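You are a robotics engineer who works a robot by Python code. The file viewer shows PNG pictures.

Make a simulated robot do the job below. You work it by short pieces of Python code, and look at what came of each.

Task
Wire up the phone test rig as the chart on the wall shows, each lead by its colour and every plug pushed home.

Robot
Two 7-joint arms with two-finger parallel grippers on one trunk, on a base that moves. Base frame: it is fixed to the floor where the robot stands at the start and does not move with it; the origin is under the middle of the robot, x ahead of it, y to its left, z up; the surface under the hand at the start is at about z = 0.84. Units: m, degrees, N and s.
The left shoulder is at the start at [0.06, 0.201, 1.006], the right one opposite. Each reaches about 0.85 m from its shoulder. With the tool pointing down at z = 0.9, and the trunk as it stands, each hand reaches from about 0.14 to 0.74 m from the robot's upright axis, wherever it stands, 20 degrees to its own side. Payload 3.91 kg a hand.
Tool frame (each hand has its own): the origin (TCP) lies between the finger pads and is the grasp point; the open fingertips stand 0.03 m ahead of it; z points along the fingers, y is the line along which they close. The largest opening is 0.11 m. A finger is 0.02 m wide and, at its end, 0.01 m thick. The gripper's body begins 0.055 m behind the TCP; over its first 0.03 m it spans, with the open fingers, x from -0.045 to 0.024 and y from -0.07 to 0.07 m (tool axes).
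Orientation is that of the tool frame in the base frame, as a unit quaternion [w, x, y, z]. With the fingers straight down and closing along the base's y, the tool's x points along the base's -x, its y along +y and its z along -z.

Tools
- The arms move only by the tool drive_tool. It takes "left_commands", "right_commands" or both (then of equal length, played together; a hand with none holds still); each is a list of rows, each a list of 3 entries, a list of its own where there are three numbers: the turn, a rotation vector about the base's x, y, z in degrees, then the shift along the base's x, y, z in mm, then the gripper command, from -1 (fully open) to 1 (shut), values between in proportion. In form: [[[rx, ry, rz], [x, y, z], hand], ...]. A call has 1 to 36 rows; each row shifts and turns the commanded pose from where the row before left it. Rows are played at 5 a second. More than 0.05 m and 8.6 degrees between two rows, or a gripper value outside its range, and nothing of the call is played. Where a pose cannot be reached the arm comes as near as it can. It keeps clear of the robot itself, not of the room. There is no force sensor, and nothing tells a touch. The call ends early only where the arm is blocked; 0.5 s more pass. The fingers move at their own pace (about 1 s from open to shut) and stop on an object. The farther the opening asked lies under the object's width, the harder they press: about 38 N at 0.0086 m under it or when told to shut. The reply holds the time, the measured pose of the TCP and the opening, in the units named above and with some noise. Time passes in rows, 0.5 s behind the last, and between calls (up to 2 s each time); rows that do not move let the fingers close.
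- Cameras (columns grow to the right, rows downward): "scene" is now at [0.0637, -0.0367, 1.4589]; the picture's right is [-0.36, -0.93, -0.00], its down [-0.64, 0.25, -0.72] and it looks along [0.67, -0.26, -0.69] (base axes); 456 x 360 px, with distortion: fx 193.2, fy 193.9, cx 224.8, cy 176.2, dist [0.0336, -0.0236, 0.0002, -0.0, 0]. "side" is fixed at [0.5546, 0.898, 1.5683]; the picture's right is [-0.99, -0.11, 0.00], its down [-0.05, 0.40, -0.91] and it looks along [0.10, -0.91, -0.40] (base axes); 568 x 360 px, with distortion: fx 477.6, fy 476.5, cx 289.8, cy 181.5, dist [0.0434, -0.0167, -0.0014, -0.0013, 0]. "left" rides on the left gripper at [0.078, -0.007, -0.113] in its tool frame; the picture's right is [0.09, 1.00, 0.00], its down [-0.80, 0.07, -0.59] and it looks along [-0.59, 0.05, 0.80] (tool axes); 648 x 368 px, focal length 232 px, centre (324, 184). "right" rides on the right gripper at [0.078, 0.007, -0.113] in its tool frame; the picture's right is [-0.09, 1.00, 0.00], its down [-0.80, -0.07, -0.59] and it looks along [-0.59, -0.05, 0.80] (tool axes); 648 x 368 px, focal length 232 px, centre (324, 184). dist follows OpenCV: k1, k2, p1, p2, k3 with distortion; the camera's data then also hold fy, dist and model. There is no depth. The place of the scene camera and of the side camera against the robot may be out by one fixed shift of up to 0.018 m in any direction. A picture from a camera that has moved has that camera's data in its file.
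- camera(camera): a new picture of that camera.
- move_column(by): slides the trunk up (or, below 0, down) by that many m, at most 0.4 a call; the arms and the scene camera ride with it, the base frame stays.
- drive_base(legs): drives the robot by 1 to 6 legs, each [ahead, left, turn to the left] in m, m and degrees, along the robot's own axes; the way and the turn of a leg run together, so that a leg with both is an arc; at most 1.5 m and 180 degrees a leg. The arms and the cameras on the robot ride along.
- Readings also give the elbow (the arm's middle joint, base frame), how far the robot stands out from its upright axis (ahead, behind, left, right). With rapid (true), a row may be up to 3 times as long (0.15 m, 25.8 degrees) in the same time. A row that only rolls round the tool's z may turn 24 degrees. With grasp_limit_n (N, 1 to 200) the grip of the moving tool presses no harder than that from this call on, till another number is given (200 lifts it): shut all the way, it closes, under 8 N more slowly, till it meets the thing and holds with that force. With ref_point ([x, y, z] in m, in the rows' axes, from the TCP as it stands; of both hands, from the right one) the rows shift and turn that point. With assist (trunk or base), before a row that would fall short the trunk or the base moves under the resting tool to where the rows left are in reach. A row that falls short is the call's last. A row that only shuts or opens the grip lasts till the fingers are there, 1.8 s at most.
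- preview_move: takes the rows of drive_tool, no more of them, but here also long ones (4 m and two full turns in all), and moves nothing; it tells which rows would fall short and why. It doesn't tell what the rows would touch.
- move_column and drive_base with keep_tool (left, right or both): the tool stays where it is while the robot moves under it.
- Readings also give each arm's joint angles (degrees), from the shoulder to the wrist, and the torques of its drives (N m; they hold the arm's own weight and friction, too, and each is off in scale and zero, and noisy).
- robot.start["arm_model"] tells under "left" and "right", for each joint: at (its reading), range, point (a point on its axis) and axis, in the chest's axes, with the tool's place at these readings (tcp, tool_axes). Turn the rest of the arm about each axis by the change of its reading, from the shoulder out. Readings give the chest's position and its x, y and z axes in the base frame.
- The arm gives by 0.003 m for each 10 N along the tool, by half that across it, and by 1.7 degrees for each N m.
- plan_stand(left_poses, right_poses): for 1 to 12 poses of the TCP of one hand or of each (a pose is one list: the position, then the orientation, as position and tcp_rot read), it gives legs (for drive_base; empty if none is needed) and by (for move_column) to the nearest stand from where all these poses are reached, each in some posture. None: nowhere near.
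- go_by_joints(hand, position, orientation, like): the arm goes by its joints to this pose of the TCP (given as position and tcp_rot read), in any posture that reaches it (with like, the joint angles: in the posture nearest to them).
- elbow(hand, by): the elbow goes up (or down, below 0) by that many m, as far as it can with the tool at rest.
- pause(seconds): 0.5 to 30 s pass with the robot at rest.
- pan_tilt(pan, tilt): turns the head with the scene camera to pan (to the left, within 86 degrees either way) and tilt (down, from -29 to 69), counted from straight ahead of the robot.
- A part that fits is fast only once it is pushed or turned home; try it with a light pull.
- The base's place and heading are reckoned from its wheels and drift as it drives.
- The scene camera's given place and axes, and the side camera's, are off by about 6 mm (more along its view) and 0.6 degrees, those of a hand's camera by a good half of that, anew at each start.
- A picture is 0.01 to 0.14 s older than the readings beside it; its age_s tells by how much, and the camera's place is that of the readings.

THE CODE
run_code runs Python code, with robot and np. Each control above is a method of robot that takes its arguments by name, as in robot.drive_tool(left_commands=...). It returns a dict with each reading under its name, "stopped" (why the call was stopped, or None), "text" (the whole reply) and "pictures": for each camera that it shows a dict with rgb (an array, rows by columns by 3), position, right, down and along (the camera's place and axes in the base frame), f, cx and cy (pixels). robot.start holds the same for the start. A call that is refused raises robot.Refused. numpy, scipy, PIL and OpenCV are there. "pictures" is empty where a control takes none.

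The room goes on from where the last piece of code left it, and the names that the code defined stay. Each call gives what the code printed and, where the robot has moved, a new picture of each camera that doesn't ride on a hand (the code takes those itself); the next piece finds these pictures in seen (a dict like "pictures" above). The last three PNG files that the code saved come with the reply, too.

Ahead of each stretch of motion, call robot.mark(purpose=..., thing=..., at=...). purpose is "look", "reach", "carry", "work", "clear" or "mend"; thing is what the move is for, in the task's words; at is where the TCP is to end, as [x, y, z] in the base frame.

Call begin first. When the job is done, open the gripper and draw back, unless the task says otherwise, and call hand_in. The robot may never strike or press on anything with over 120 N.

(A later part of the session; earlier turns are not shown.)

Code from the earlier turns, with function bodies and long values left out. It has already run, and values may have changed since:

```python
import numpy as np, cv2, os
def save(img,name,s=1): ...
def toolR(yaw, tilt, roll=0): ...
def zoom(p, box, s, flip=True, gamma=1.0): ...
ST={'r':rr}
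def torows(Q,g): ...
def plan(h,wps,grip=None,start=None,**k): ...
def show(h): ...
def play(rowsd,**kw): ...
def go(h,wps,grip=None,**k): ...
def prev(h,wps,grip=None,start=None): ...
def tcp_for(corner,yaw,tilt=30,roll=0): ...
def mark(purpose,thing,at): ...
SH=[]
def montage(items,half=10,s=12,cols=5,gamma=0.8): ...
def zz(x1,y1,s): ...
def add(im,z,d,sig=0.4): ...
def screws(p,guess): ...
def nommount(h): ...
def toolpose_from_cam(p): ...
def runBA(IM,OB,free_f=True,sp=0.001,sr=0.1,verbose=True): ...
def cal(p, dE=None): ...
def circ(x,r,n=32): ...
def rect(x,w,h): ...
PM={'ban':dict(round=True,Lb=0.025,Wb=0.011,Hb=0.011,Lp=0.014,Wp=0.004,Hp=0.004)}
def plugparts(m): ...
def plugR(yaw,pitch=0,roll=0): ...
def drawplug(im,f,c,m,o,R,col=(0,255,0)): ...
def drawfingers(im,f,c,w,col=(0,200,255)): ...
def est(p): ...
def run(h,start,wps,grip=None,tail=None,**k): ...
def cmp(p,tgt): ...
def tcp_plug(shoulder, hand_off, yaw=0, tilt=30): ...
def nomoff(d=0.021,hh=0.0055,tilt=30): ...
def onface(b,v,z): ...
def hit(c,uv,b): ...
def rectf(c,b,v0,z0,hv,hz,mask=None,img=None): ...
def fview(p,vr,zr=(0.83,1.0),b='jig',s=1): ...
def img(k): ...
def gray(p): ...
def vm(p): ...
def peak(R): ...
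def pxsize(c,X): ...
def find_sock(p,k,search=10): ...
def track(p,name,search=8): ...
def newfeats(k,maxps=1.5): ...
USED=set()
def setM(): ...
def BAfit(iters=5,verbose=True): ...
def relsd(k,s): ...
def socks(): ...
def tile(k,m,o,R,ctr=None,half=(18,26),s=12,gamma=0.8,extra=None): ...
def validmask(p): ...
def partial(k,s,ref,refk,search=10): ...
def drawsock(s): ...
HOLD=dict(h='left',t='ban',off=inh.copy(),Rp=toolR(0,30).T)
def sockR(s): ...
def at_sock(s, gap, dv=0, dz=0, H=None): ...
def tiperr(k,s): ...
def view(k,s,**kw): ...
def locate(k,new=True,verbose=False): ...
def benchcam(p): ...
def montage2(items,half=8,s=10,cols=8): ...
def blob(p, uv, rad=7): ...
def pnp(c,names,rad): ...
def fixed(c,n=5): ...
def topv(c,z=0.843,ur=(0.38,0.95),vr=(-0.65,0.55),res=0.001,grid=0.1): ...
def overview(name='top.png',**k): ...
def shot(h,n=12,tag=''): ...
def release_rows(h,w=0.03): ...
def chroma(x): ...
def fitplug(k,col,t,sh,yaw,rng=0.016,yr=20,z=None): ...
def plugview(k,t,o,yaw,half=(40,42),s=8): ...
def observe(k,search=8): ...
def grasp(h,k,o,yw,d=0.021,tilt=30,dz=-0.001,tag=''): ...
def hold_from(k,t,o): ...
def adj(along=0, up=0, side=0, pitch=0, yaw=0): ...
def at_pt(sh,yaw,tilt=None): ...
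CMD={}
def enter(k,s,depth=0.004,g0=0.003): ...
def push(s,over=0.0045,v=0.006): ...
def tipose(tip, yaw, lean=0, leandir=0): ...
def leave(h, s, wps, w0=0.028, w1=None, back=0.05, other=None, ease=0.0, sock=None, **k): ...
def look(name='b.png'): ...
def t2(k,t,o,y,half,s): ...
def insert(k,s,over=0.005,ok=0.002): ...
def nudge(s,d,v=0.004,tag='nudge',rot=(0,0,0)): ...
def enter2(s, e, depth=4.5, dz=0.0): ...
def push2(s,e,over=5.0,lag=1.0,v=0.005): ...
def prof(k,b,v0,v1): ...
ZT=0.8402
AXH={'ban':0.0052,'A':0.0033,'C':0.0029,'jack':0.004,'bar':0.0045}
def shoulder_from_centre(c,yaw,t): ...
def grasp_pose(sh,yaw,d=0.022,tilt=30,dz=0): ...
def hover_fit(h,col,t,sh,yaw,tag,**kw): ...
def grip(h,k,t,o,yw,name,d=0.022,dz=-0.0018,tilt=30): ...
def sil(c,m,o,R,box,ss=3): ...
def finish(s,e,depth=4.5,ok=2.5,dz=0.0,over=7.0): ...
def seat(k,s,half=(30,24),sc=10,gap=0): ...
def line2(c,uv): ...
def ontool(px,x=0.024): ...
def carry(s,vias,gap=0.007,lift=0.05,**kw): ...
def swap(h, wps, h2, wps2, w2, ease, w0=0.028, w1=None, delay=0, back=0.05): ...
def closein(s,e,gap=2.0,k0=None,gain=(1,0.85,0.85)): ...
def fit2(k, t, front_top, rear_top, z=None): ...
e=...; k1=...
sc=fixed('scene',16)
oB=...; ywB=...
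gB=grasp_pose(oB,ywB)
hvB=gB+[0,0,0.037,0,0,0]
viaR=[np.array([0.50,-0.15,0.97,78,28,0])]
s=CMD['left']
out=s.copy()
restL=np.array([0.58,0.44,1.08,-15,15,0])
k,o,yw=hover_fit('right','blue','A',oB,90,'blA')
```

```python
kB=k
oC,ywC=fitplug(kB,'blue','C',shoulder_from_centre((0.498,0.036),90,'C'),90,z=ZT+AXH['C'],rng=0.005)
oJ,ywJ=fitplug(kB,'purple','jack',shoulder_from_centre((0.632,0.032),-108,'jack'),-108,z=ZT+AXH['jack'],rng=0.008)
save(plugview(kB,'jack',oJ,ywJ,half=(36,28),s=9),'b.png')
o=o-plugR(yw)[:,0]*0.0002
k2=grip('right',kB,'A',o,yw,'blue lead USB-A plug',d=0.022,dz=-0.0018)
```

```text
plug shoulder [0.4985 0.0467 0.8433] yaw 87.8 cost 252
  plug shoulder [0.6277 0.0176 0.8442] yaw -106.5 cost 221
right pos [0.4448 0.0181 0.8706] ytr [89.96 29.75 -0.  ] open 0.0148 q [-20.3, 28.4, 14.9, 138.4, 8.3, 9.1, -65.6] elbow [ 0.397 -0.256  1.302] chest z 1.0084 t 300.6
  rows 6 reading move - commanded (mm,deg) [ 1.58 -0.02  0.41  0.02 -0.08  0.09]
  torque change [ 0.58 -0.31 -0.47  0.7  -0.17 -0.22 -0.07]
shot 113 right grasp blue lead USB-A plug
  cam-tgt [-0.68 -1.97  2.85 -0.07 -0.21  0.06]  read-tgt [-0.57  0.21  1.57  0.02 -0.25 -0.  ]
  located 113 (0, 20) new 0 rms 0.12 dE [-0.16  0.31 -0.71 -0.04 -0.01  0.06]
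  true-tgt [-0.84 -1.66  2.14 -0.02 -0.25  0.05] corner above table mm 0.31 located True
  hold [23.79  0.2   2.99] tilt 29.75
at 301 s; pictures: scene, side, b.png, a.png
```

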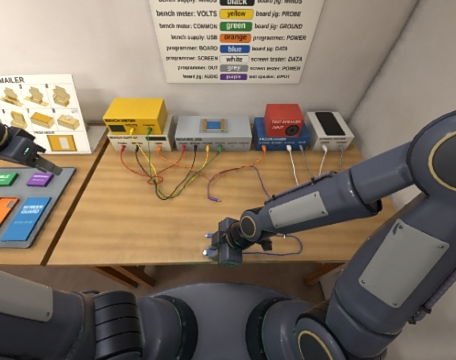

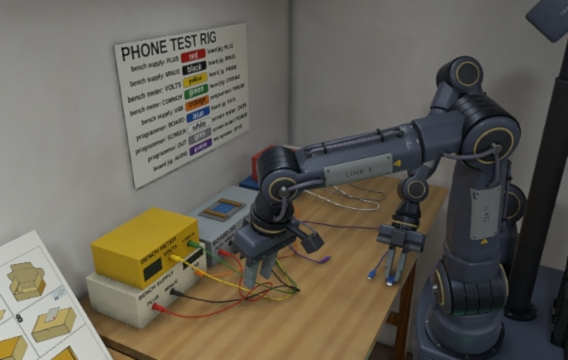

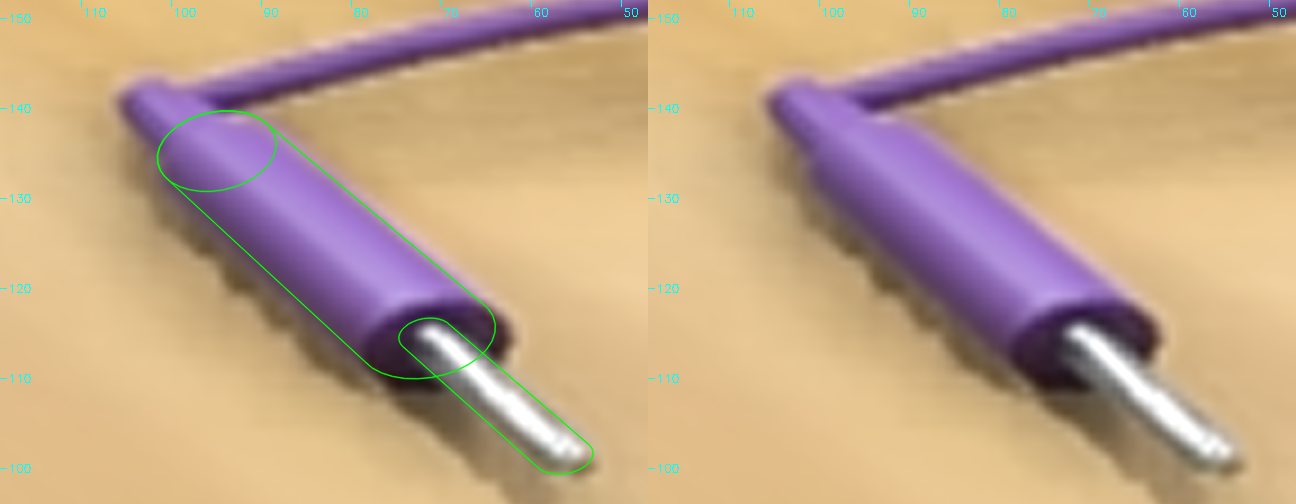

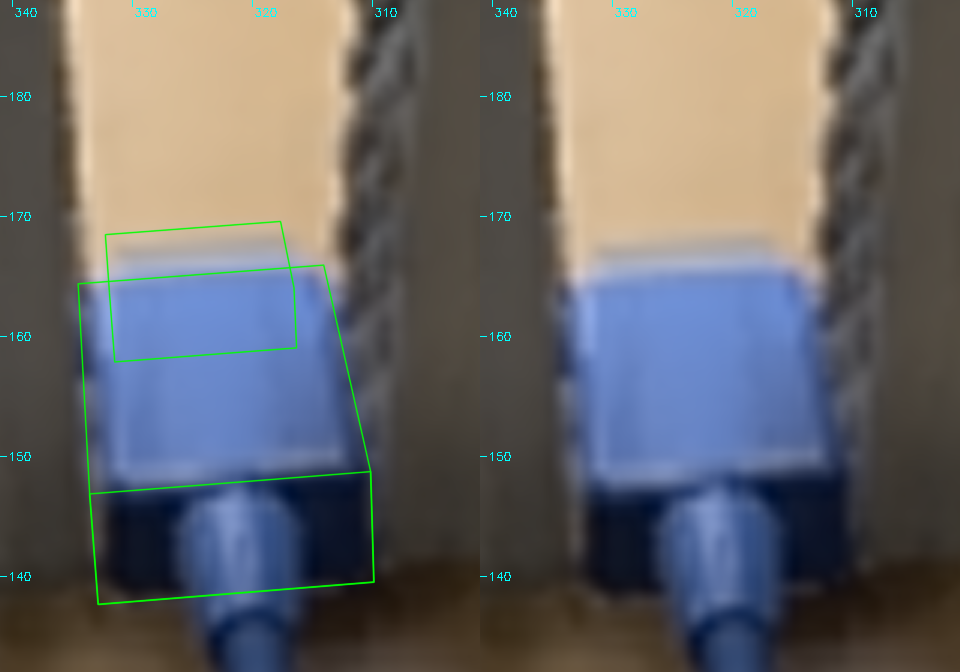

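```python
PM['jack'].update(Wb=0.010,Hb=0.010); AXH['jack']=0.0045
adj(side=-0.25)
k=carry('BOARD',[at_pt([0.56,-0.04,0.92],65),at_pt([0.70,-0.19,0.925],20),at_pt([0.78,-0.228,0.908],3)],gap=0.008,lift=0.045)
e=tiperr(k,'BOARD'); save(zoom(SH[k],(0,0,648,368),2)[0],'b.png')
k1,e=closein('BOARD',e); save(np.hstack([view(k,'BOARD')[:,:480],view(k1,'BOARD')]),'a.png')
```

```text
right pos [ 0.8379 -0.2319  0.901 ] ytr [ 1.   29.7  -0.25] open 0.0148 q [-14.8, 44.6, -23.2, 81.6, -4.0, 25.8, -1.9] elbow [ 0.478 -0.231  1.251] chest z 1.0089 t 304.4
  rows 18 reading move - commanded (mm,deg) [ 1.38 -0.67  0.7   0.04  0.19 -0.24]
shot 114 right near BOARD
  located 114 (2, 33) new 0 rms 0.02 dE [-0.06  0.42  0.68 -0.05  0.02 -0.05]
  true-tgt [ 0.73 -1.03  1.79  0.06  0.03 -0.22]
  tip - socket (u,v,z) mm [-7.28 -1.1   1.82] plug yaw/pitch/roll [ 0.06  0.03 -0.22]
shot 115 right close BOARD
  located 115 (2, 31) new 0 rms 0.03 dE [ 0.83  0.35  0.84 -0.11 -0.01 -0.06]
  tip - socket (u,v,z) mm [-2.35  0.34  0.59] plug yaw/pitch/roll [ 0.06  0.03 -0.21]
at 310 s; pictures: scene, side, b.png, a.png
```

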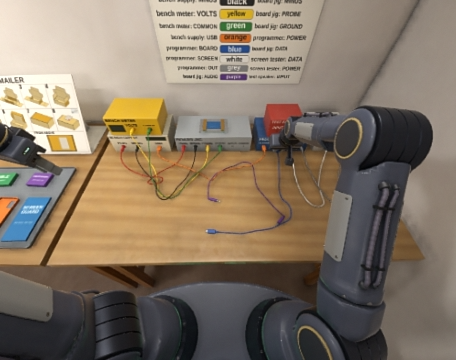

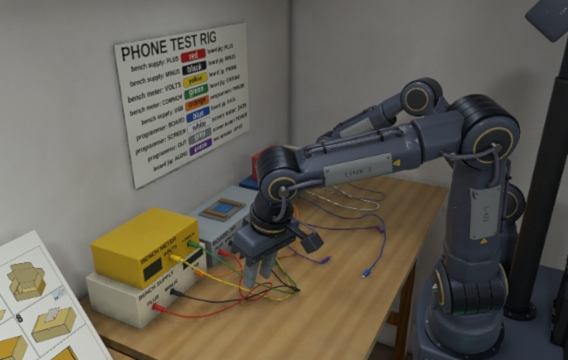

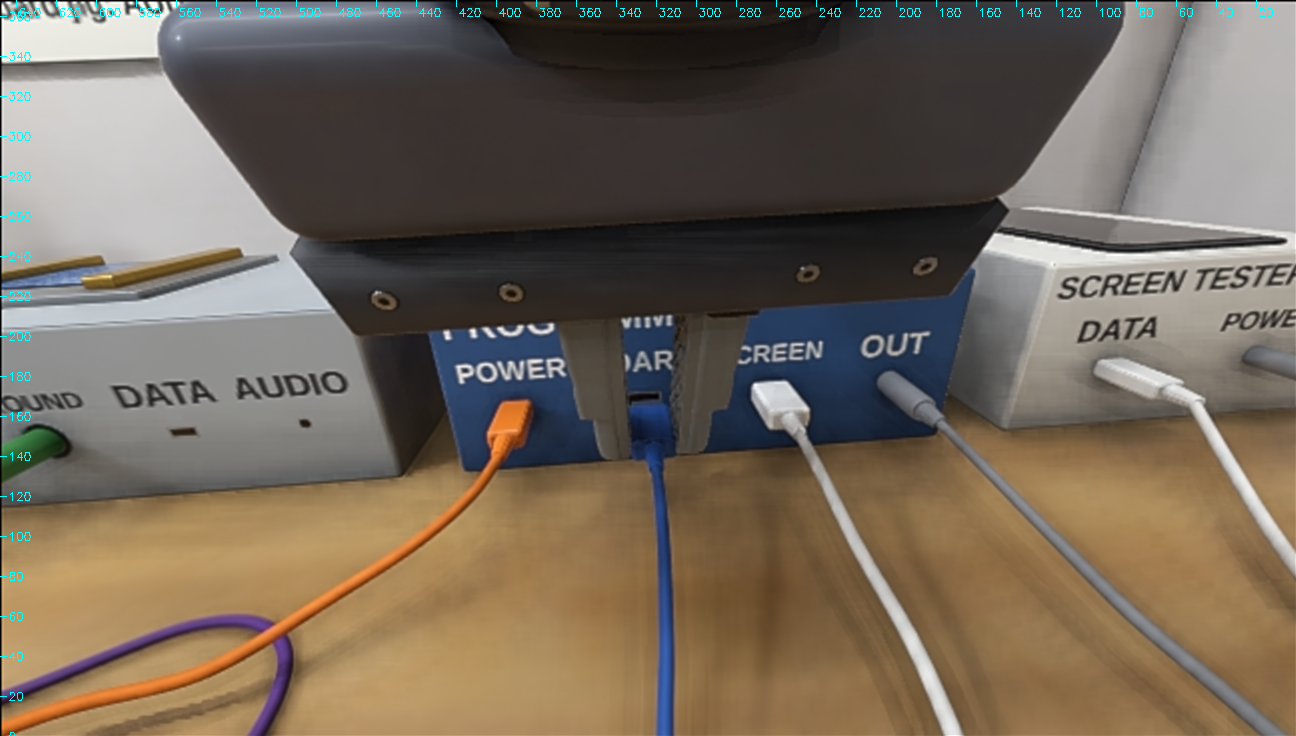

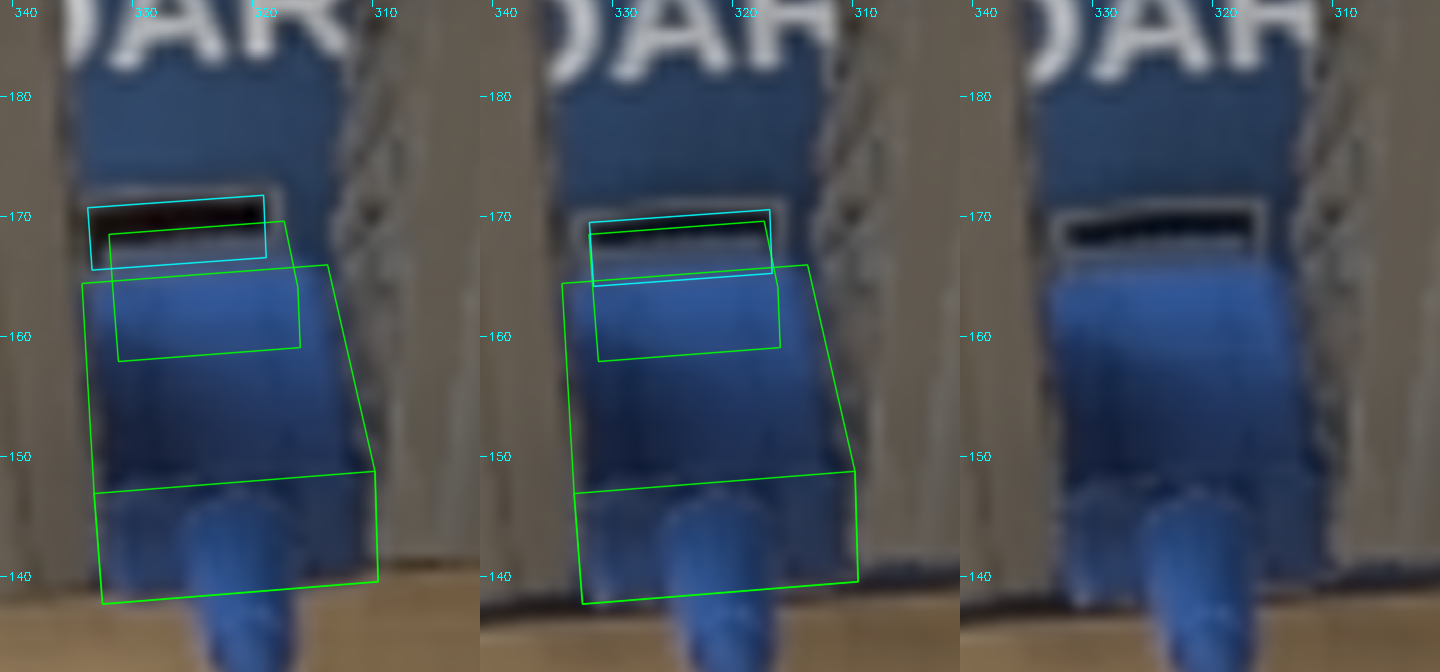

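```python
k1,k2,e=finish('BOARD',e*np.array([1,0.8,1]),depth=5.5,ok=2.5,dz=0.3,over=7.5); overview()
```

```text
shot 116 right enter BOARD
  located 116 (2, 30) new 0 rms 0.03 dE [ 0.59  0.72 -0.6   0.01 -0.02  0.01]
  dtorque [ 0.47  0.87  0.2  -1.09  0.06 -0.67  0.06]
  tip - socket (u,v,z) mm [ 3.17 -0.54 -0.21] plug yaw/pitch/roll [ 0.07 -0.24 -0.2 ]
shot 117 right home BOARD
  located 117 (2, 33) new 0 rms 0.02 dE [-0.24  0.44  0.24 -0.05 -0.04 -0.04]
  dtorque [-0.03  1.04  0.74 -5.71  0.15 -3.04  0.02]
  tip - socket (u,v,z) mm [ 9.79 -0.2  -0.34] plug yaw/pitch/roll [ 0.02 -1.06 -0.21]
  lag along 7.7
at 312 s; pictures: scene, side, a.png, top.png
```

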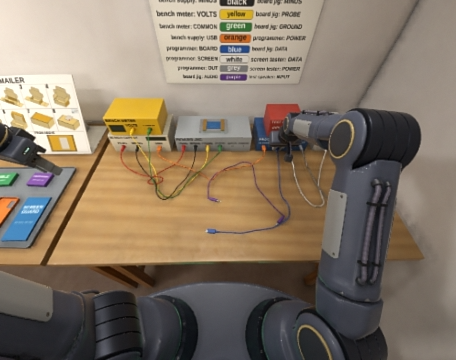

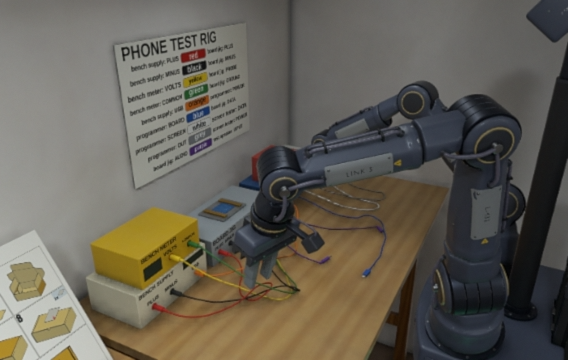

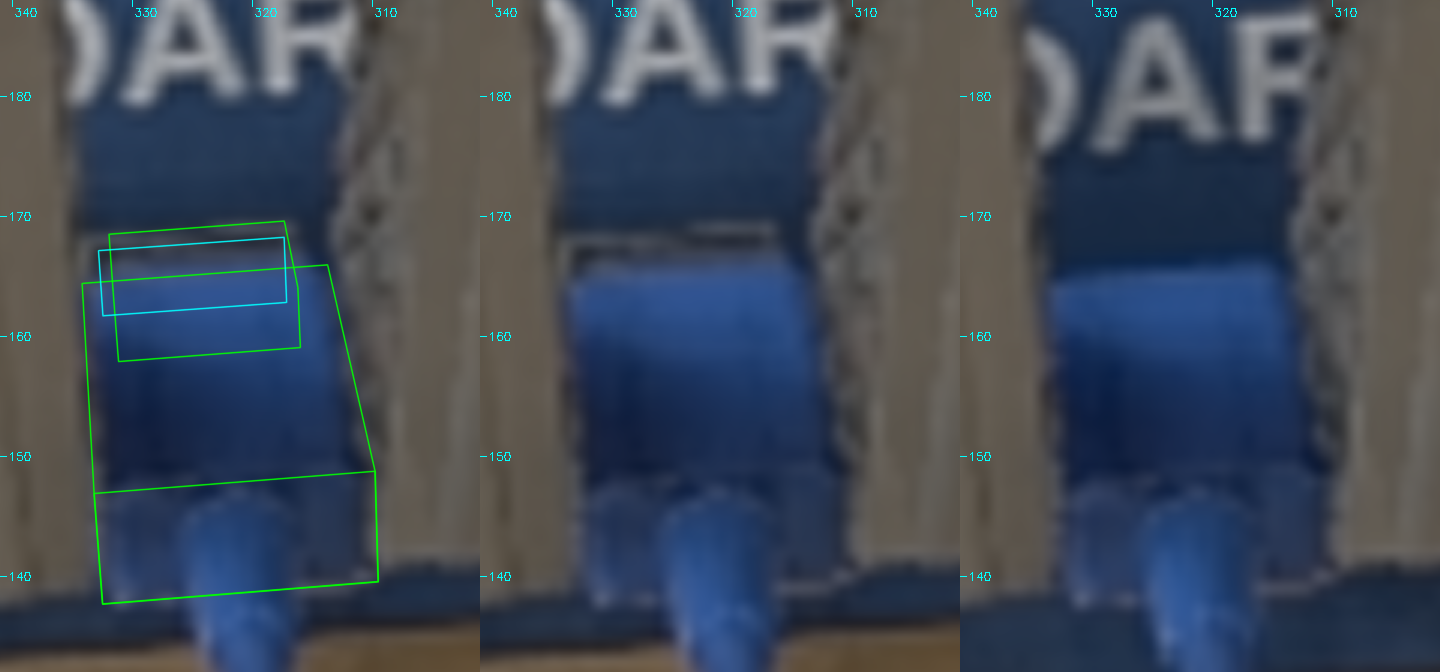

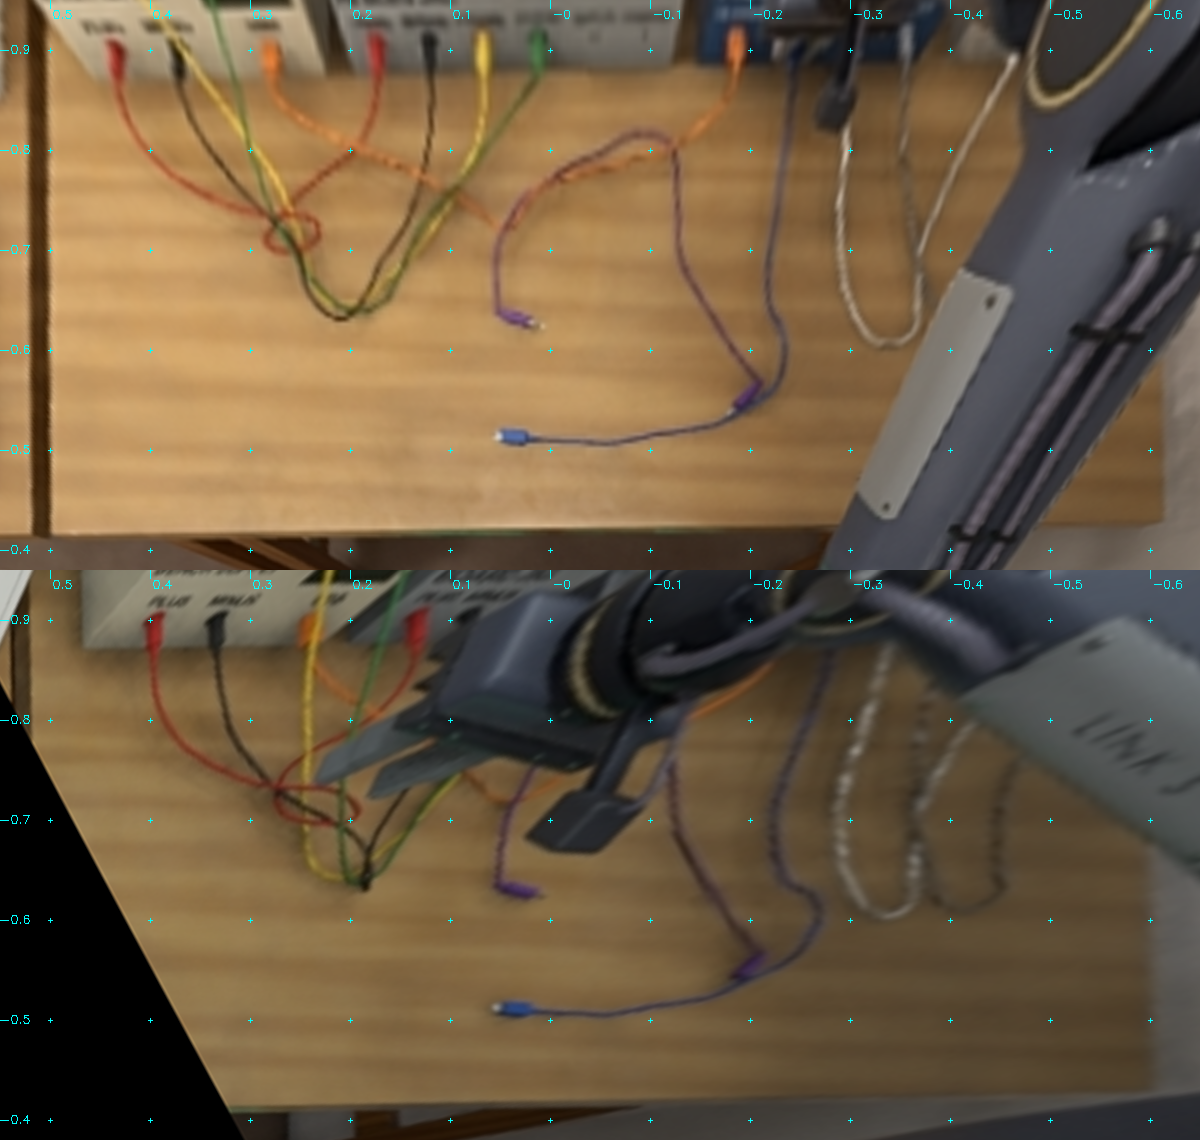

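```python
USED.add('BOARD')
sh=shoulder_from_centre((0.512,0.035),88,'C'); g=grasp_pose(sh,88); hv=g+[0,0,0.037,0,0,0]
mark('reach','blue lead USB-C plug',g)
leave('right',CMD['right'],[np.array([0.66,-0.12,0.97,45,30,0]),hv],w0=0.031,w1=0.029,ease=0.009)
k,o,yw=hover_fit('right','blue','C',sh,88,'blC')
```

```text
right pos [0.5128 0.0164 0.9109] ytr [88.24 29.99 -0.27] open 0.029 q [-12.6, 25.9, 19.1, 126.4, -0.1, 23.2, -59.7] elbow [ 0.394 -0.279  1.303] chest z 1.0084 t 316.3
shot 118 right hover blC
  located 118 (0, 15) new 0 rms 0.08 dE [-0.35  1.26  0.93 -0.06  0.06  0.1 ]
  plug shoulder [0.5126 0.0464 0.8433] yaw 85.1 cost 190
at 316 s; pictures: scene, side, a.png, b.png
```

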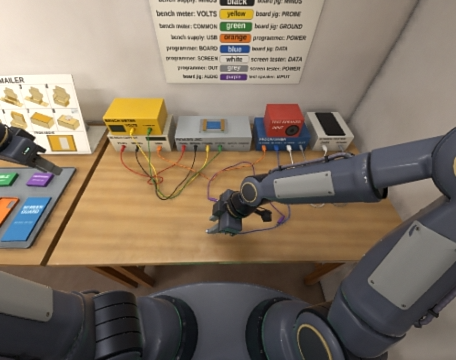

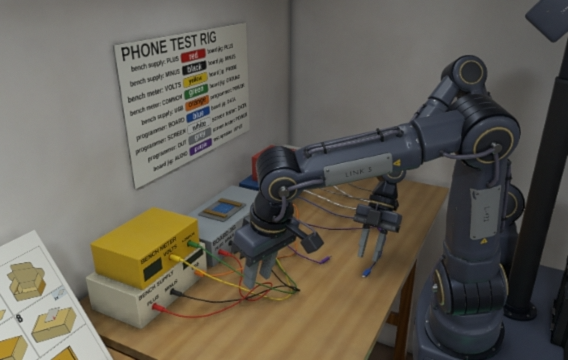

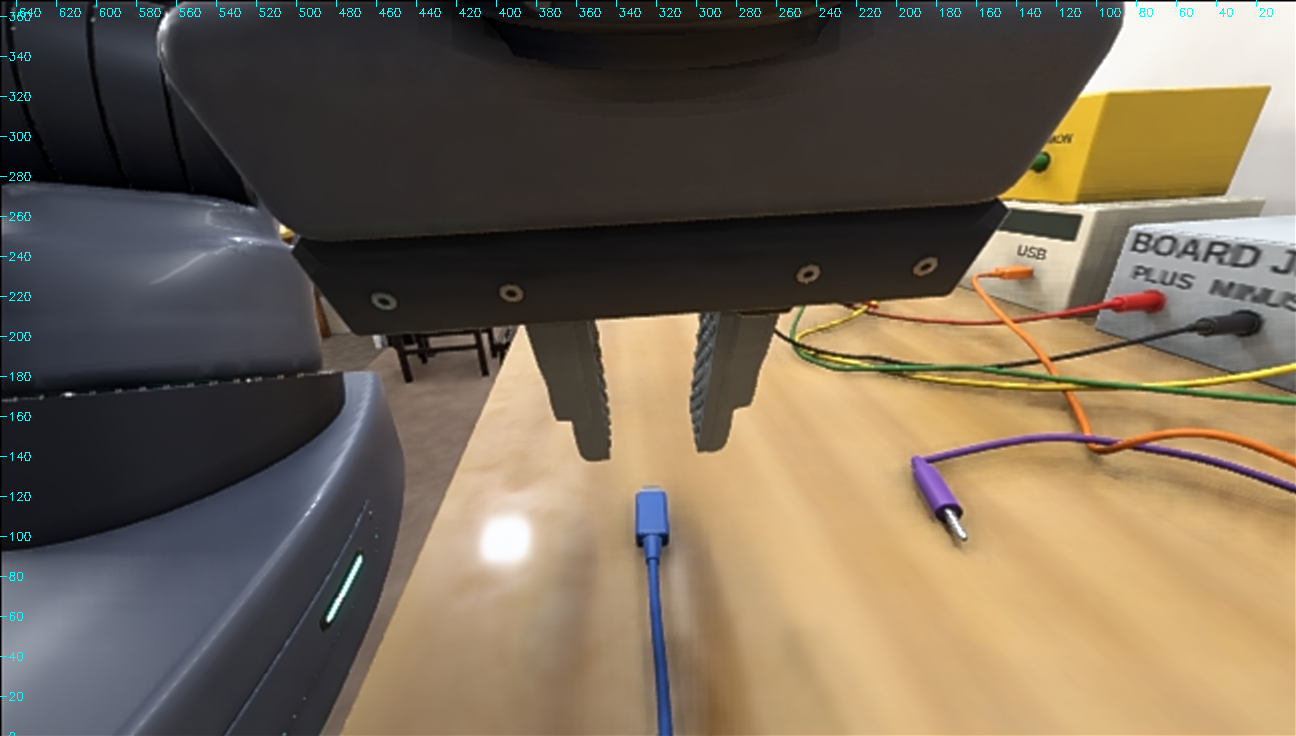

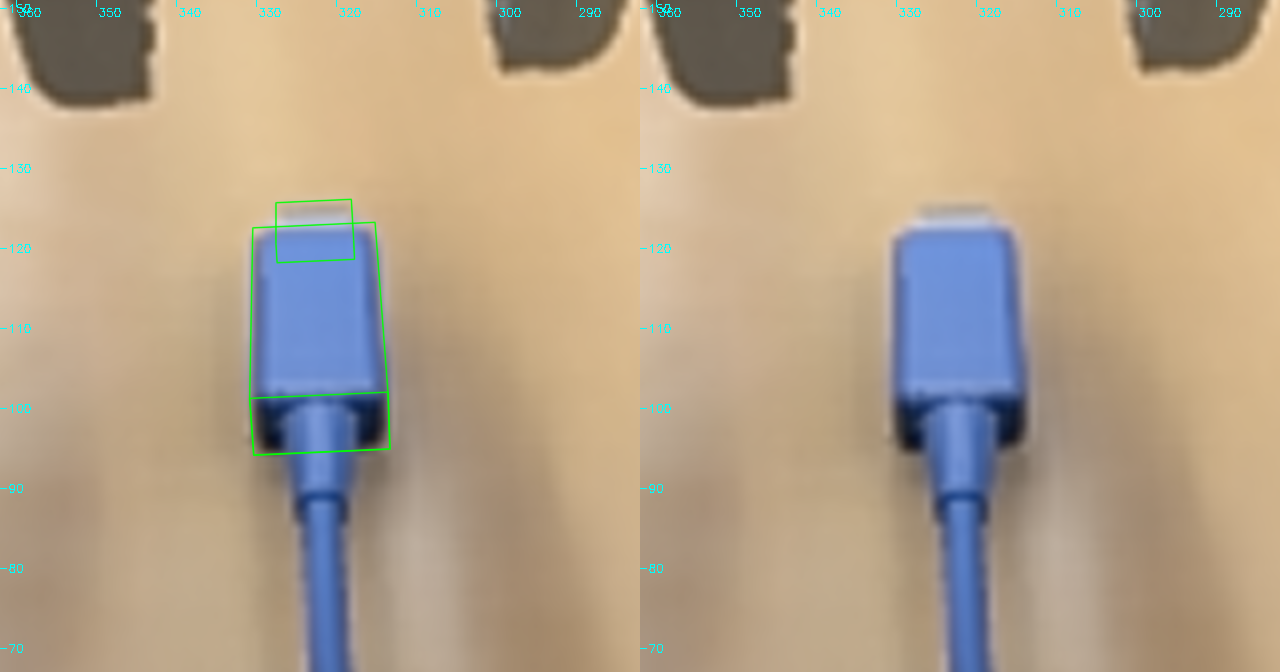

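```python
o=o-plugR(yw)[:,0]*0.0003
k2=grip('right',k,'C',o,yw,'blue lead USB-C plug',d=0.0215,dz=-0.002)
vias=[at_pt([0.525,-0.015,0.98],78),at_pt([0.58,-0.08,1.085],52),at_pt([0.71,-0.06,1.04],16),at_pt([0.785,-0.044,0.925],2)]
prev('right',[CMD['right']+[0,0,0.04,0,0,0]]+vias+[at_sock('jDATA',0.038,dz=0.012),at_sock('jDATA',0.008),at_sock('jDATA',-0.015)],start=CMD['right']);
```

```text
right pos [0.5098 0.0191 0.8712] ytr [84.84 30.25 -0.08] open 0.012 q [-13.7, 32.4, 15.9, 128.9, -1.7, 13.2, -57.7] elbow [ 0.421 -0.263  1.29 ] chest z 1.0084 t 318.4
  rows 6 reading move - commanded (mm,deg) [-0.83  0.31  2.78 -0.34  0.24 -0.11]
  torque change [ 0.1   2.56 -2.41  2.96 -0.41  0.37  0.06]
shot 119 right grasp blue lead USB-C plug
  cam-tgt [ 2.03 -0.22  1.54 -0.18  0.2  -0.03]  read-tgt [-0.3   1.25  2.37 -0.26  0.25 -0.08]
  located 119 (0, 10) new 0 rms 0.08 dE [-0.98  1.38  0.65  0.05  0.07  0.09]
  true-tgt [ 1.04  1.17  2.19 -0.08  0.24  0.04] corner above table mm 0.22 located True
  hold [20.12  0.2   2.87] tilt 30.24
every row is in reach
at 318 s; pictures: scene, side, a.png
```

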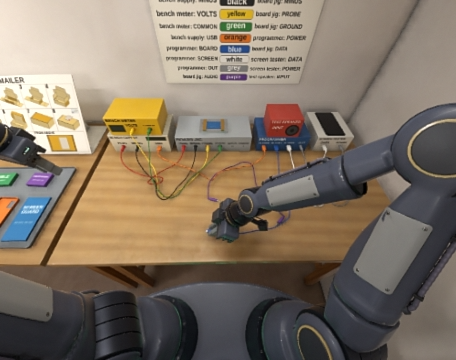

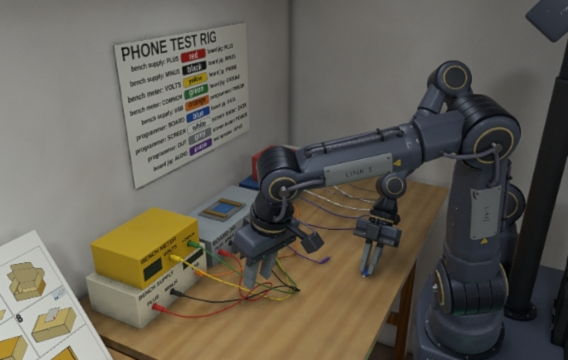

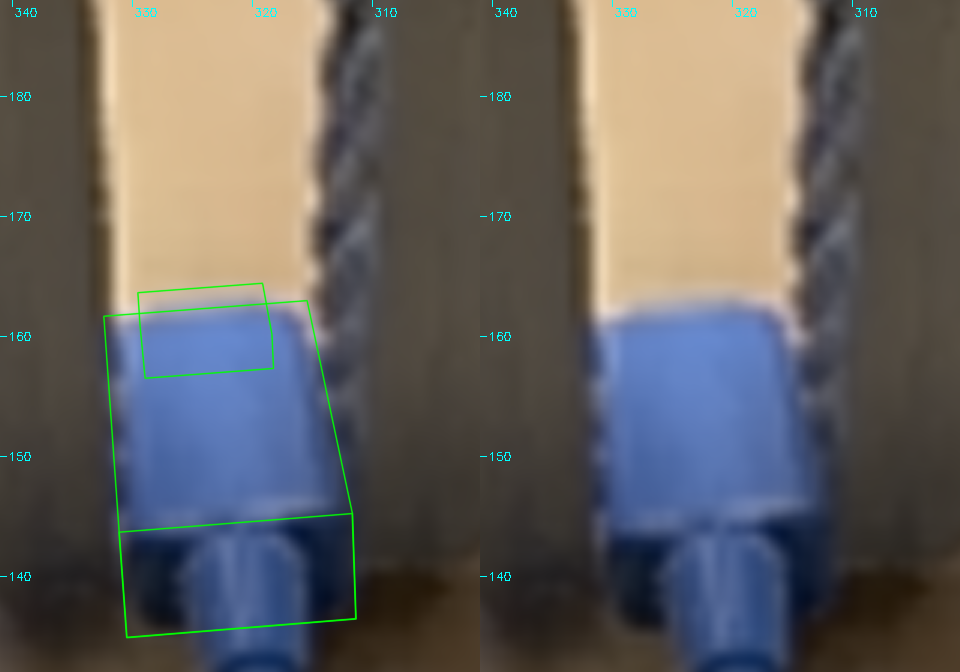

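```python
adj(along=-0.3,side=-0.15)
k=carry('jDATA',vias,gap=0.008,lift=0.04)
e=tiperr(k,'jDATA'); save(zoom(SH[k],(0,0,648,368),2)[0],'b.png')
k1,e=closein('jDATA',e); save(np.hstack([view(k,'jDATA')[:,:480],view(k1,'jDATA')]),'a.png')
```

```text
right pos [ 0.8402 -0.0431  0.8944] ytr [ 1.08 29.99  0.14] open 0.0118 q [-20.5, 53.9, -0.6, 74.6, -46.1, 36.4, 47.4] elbow [ 0.507 -0.186  1.224] chest z 1.0079 t 322.8
  rows 21 reading move - commanded (mm,deg) [ 0.4  -1.49 -6.67  0.35 -0.5   0.22]
shot 120 right near jDATA
  located 120 (2, 61) new 0 rms 0.04 dE [ 0.05  2.35 -0.67  0.   -0.01 -0.06]
  true-tgt [ 0.14  1.21 -3.71 -0.01 -0.22  0.1 ]
  tip - socket (u,v,z) mm [-7.93  1.25 -3.86] plug yaw/pitch/roll [-0.01 -0.22  0.1 ]
shot 121 right close jDATA
  located 121 (2, 69) new 0 rms 0.03 dE [ 0.22  1.61 -0.19  0.01 -0.07  0.04]
  tip - socket (u,v,z) mm [-2.55  1.19  1.51] plug yaw/pitch/roll [-0.    0.26  0.05]
at 324 s; pictures: scene, side, b.png, a.png
```

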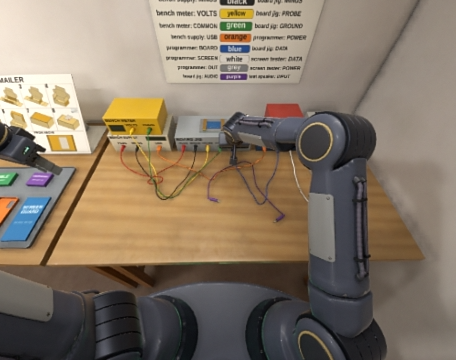

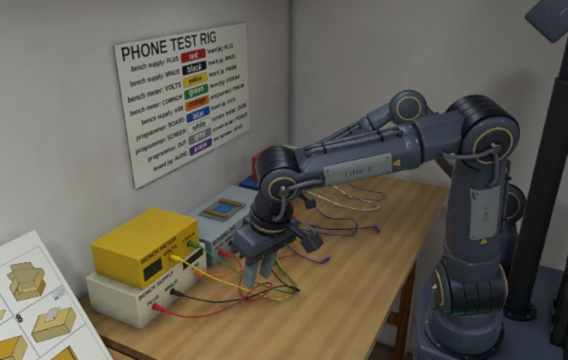

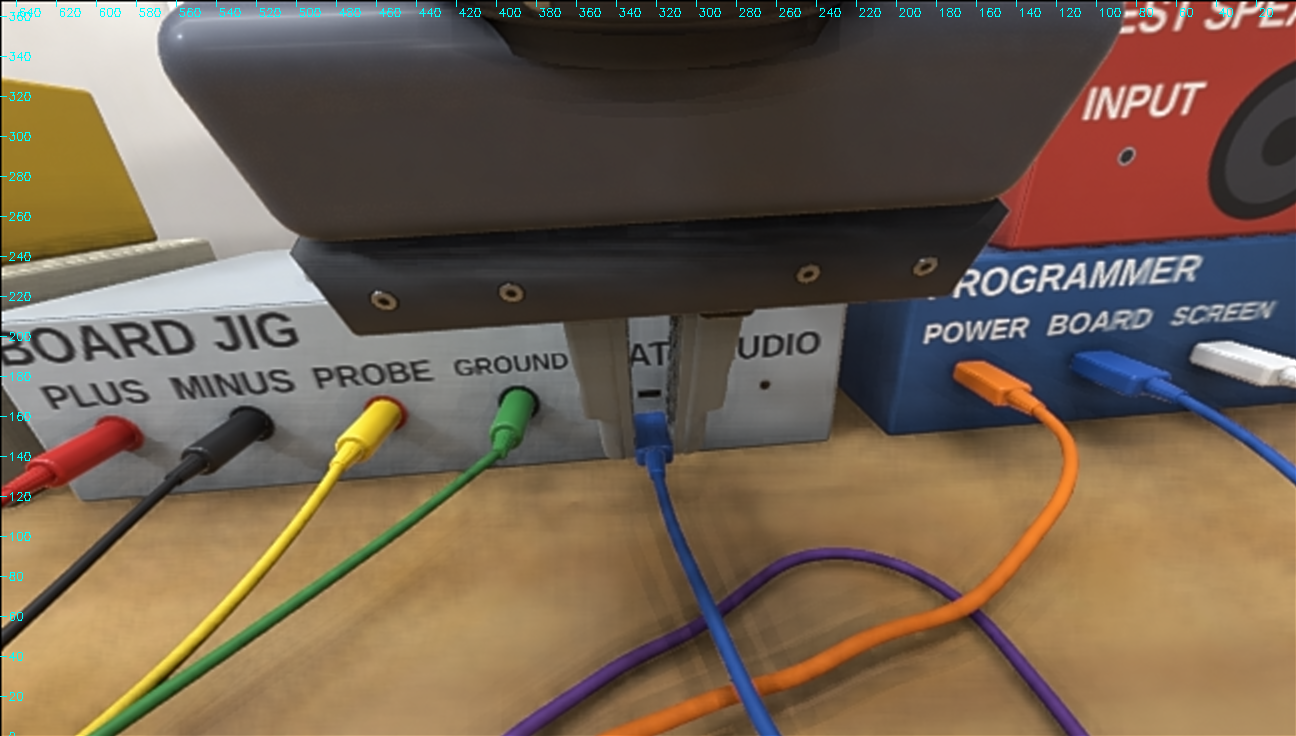

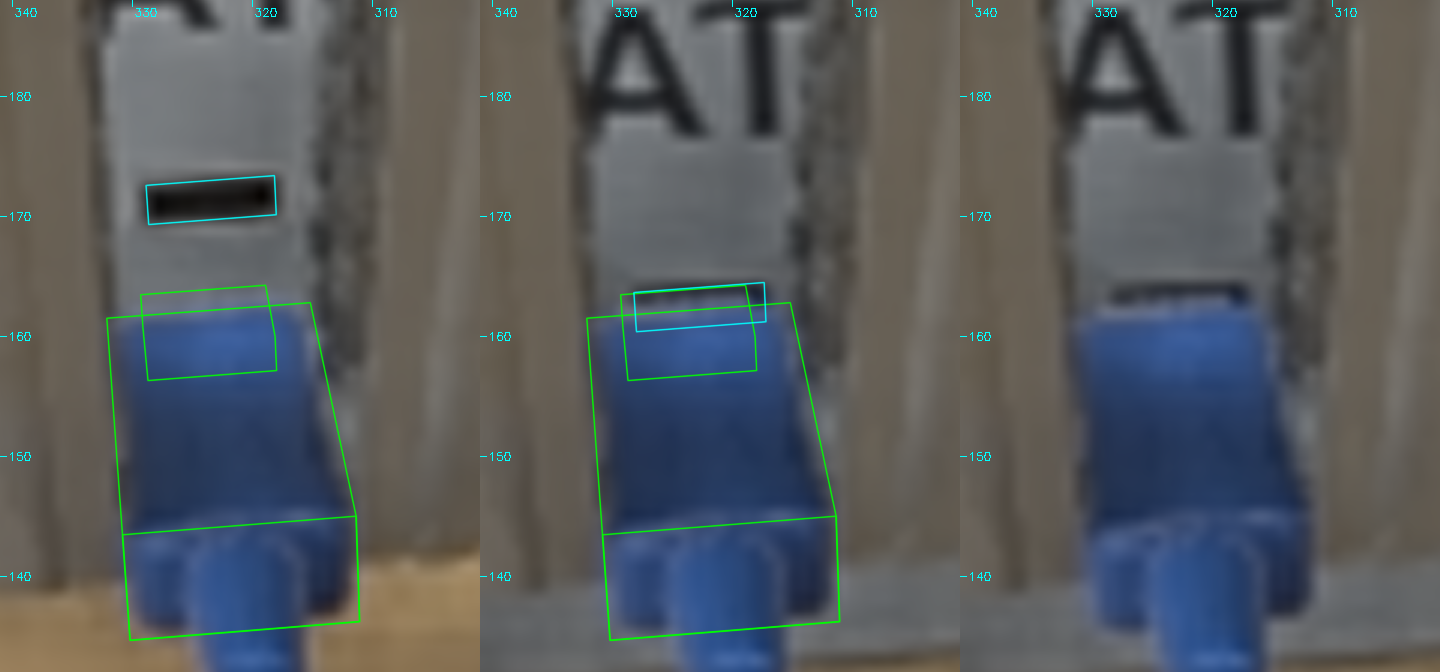

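```python
k1,e=nudge('jDATA',(1.3,-1.0,-1.0),tag='align'); save(view(k1,'jDATA'),'a.png')
```

```text
shot 122 right align jDATA
  located 122 (2, 66) new 0 rms 0.04 dE [-0.45  0.64  0.46 -0.14  0.   -0.06]
  lag [-0.95  2.49 -2.58 -0.03  0.05  0.16] dtorque [-0.02 -0.52 -0.37  0.66 -0.12 -0.15  0.06] q [-20.3, 54.3, -0.5, 73.3, -46.0, 36.8, 46.7]
  tip - socket (u,v,z) mm [-1.62  0.51 -0.27] plug yaw/pitch/roll [-0.01  0.27  0.06]
at 324 s; pictures: scene, side, a.png
```

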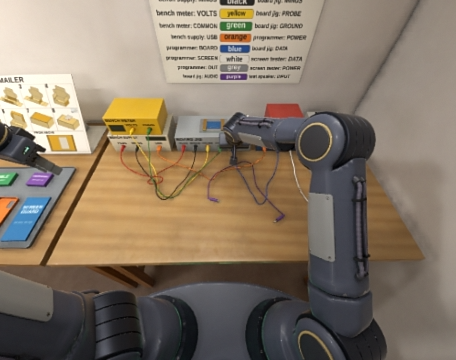

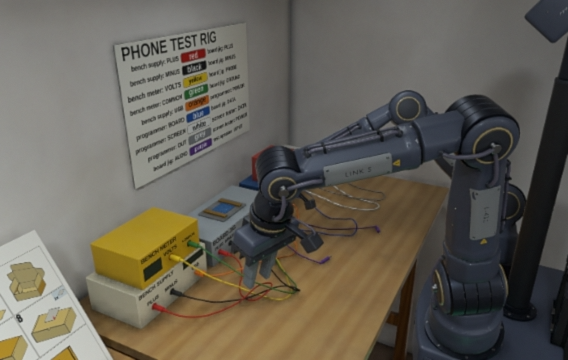

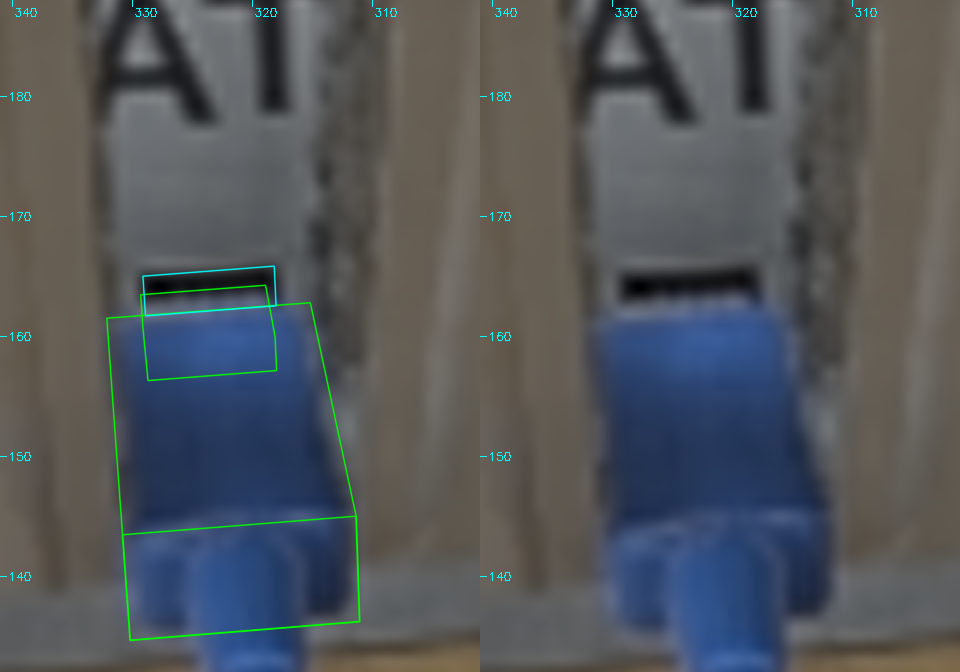

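```python
HOLD['t0']=np.array(ST['r']['right_joint torques'])
k1,k2,e=finish('jDATA',e*np.array([1,0.8,1]),depth=6.0,ok=2.0,dz=0.25,over=8.0)
```

```text
shot 123 right enter jDATA
  located 123 (2, 64) new 0 rms 0.03 dE [-0.77  1.53 -0.52  0.03 -0.02 -0.01]
  dtorque [ 1.28 -1.22 -0.06 -4.21 -0.59 -1.08 -0.06]
  tip - socket (u,v,z) mm [2.68 0.32 0.21] plug yaw/pitch/roll [-0.05 -0.32 -0.06]
shot 124 right home jDATA
  located 124 (2, 66) new 0 rms 0.03 dE [ 0.77  1.02 -0.15 -0.05 -0.13 -0.05]
  dtorque [  1.6   -2.66  -0.72 -10.19  -1.78  -3.7   -0.04]
  tip - socket (u,v,z) mm [6.75 0.1  0.11] plug yaw/pitch/roll [-0.12 -1.32 -0.16]
  lag along 10.7
at 327 s; pictures: scene, side, a.png
```

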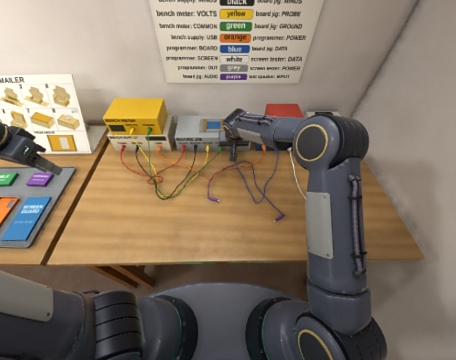

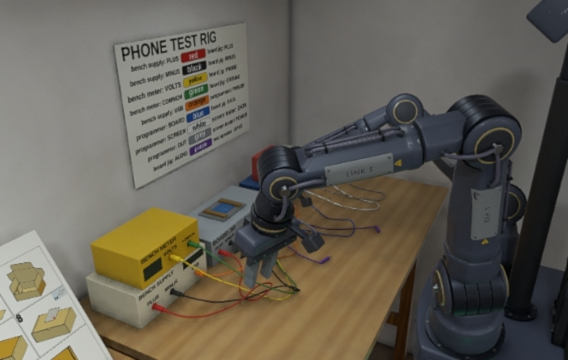

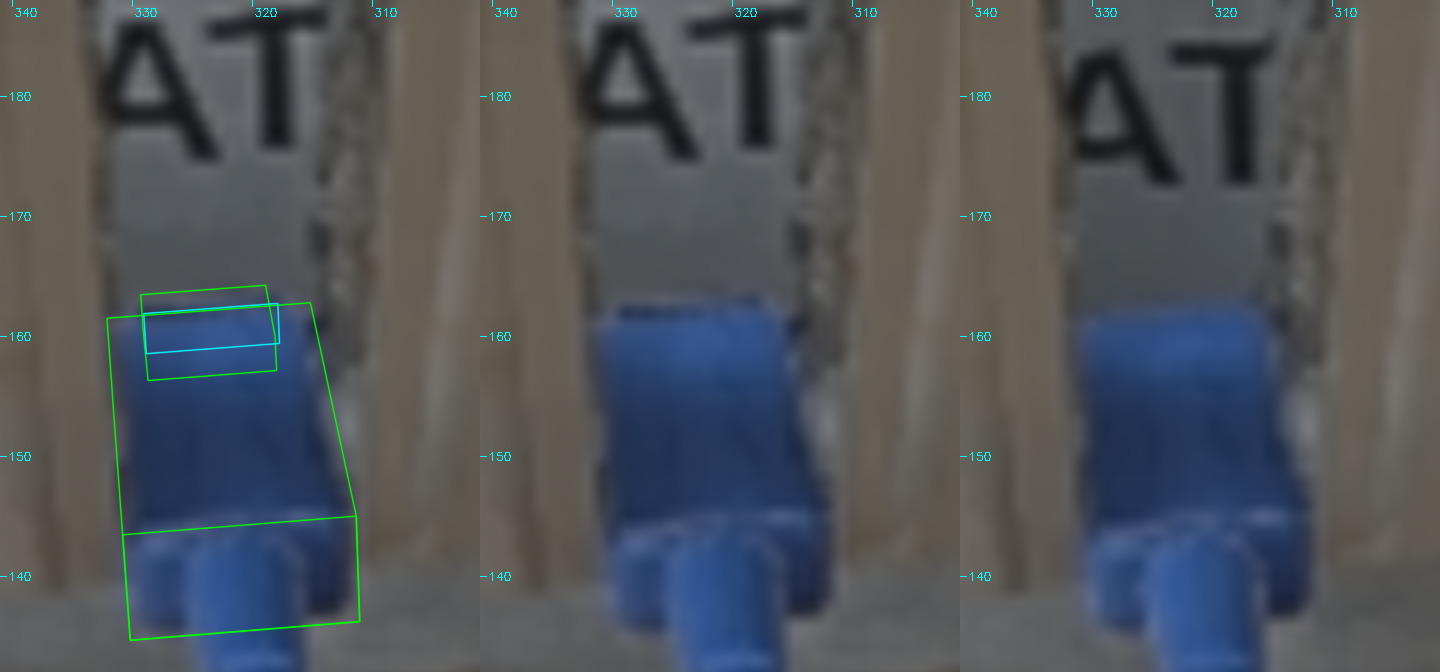

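```python
USED.add('jDATA'); sc=fixed('scene',16)
save(topv(sc,z=0.8445,ur=(0.50,0.90),vr=(-0.32,0.14),res=0.0004,grid=0.02),'a.png')
s=CMD['right']; out=s.copy(); out[:3]-=toolR(*s[3:])[:,2]*0.05
gJ=grasp_pose(oJ,ywJ); print(gJ)
prev('right',[out,np.array([0.71,0.0,0.97,-55,30,0]),gJ+[0,0,0.04,0,0,0],gJ],start=s)
g2=grasp_pose(shoulder_from_centre((0.56,-0.195),128,'jack'),128)
prev('right',[out,np.array([0.66,-0.13,0.97,70,30,0]),g2+[0,0,0.04,0,0,0],g2],start=s);
```

```text
[   0.63594562    0.04537175    0.87083076 -106.48056755   30.            0.        ]
every row is in reach
every row is in reach
at 327 s; pictures: scene, side, a.png
```

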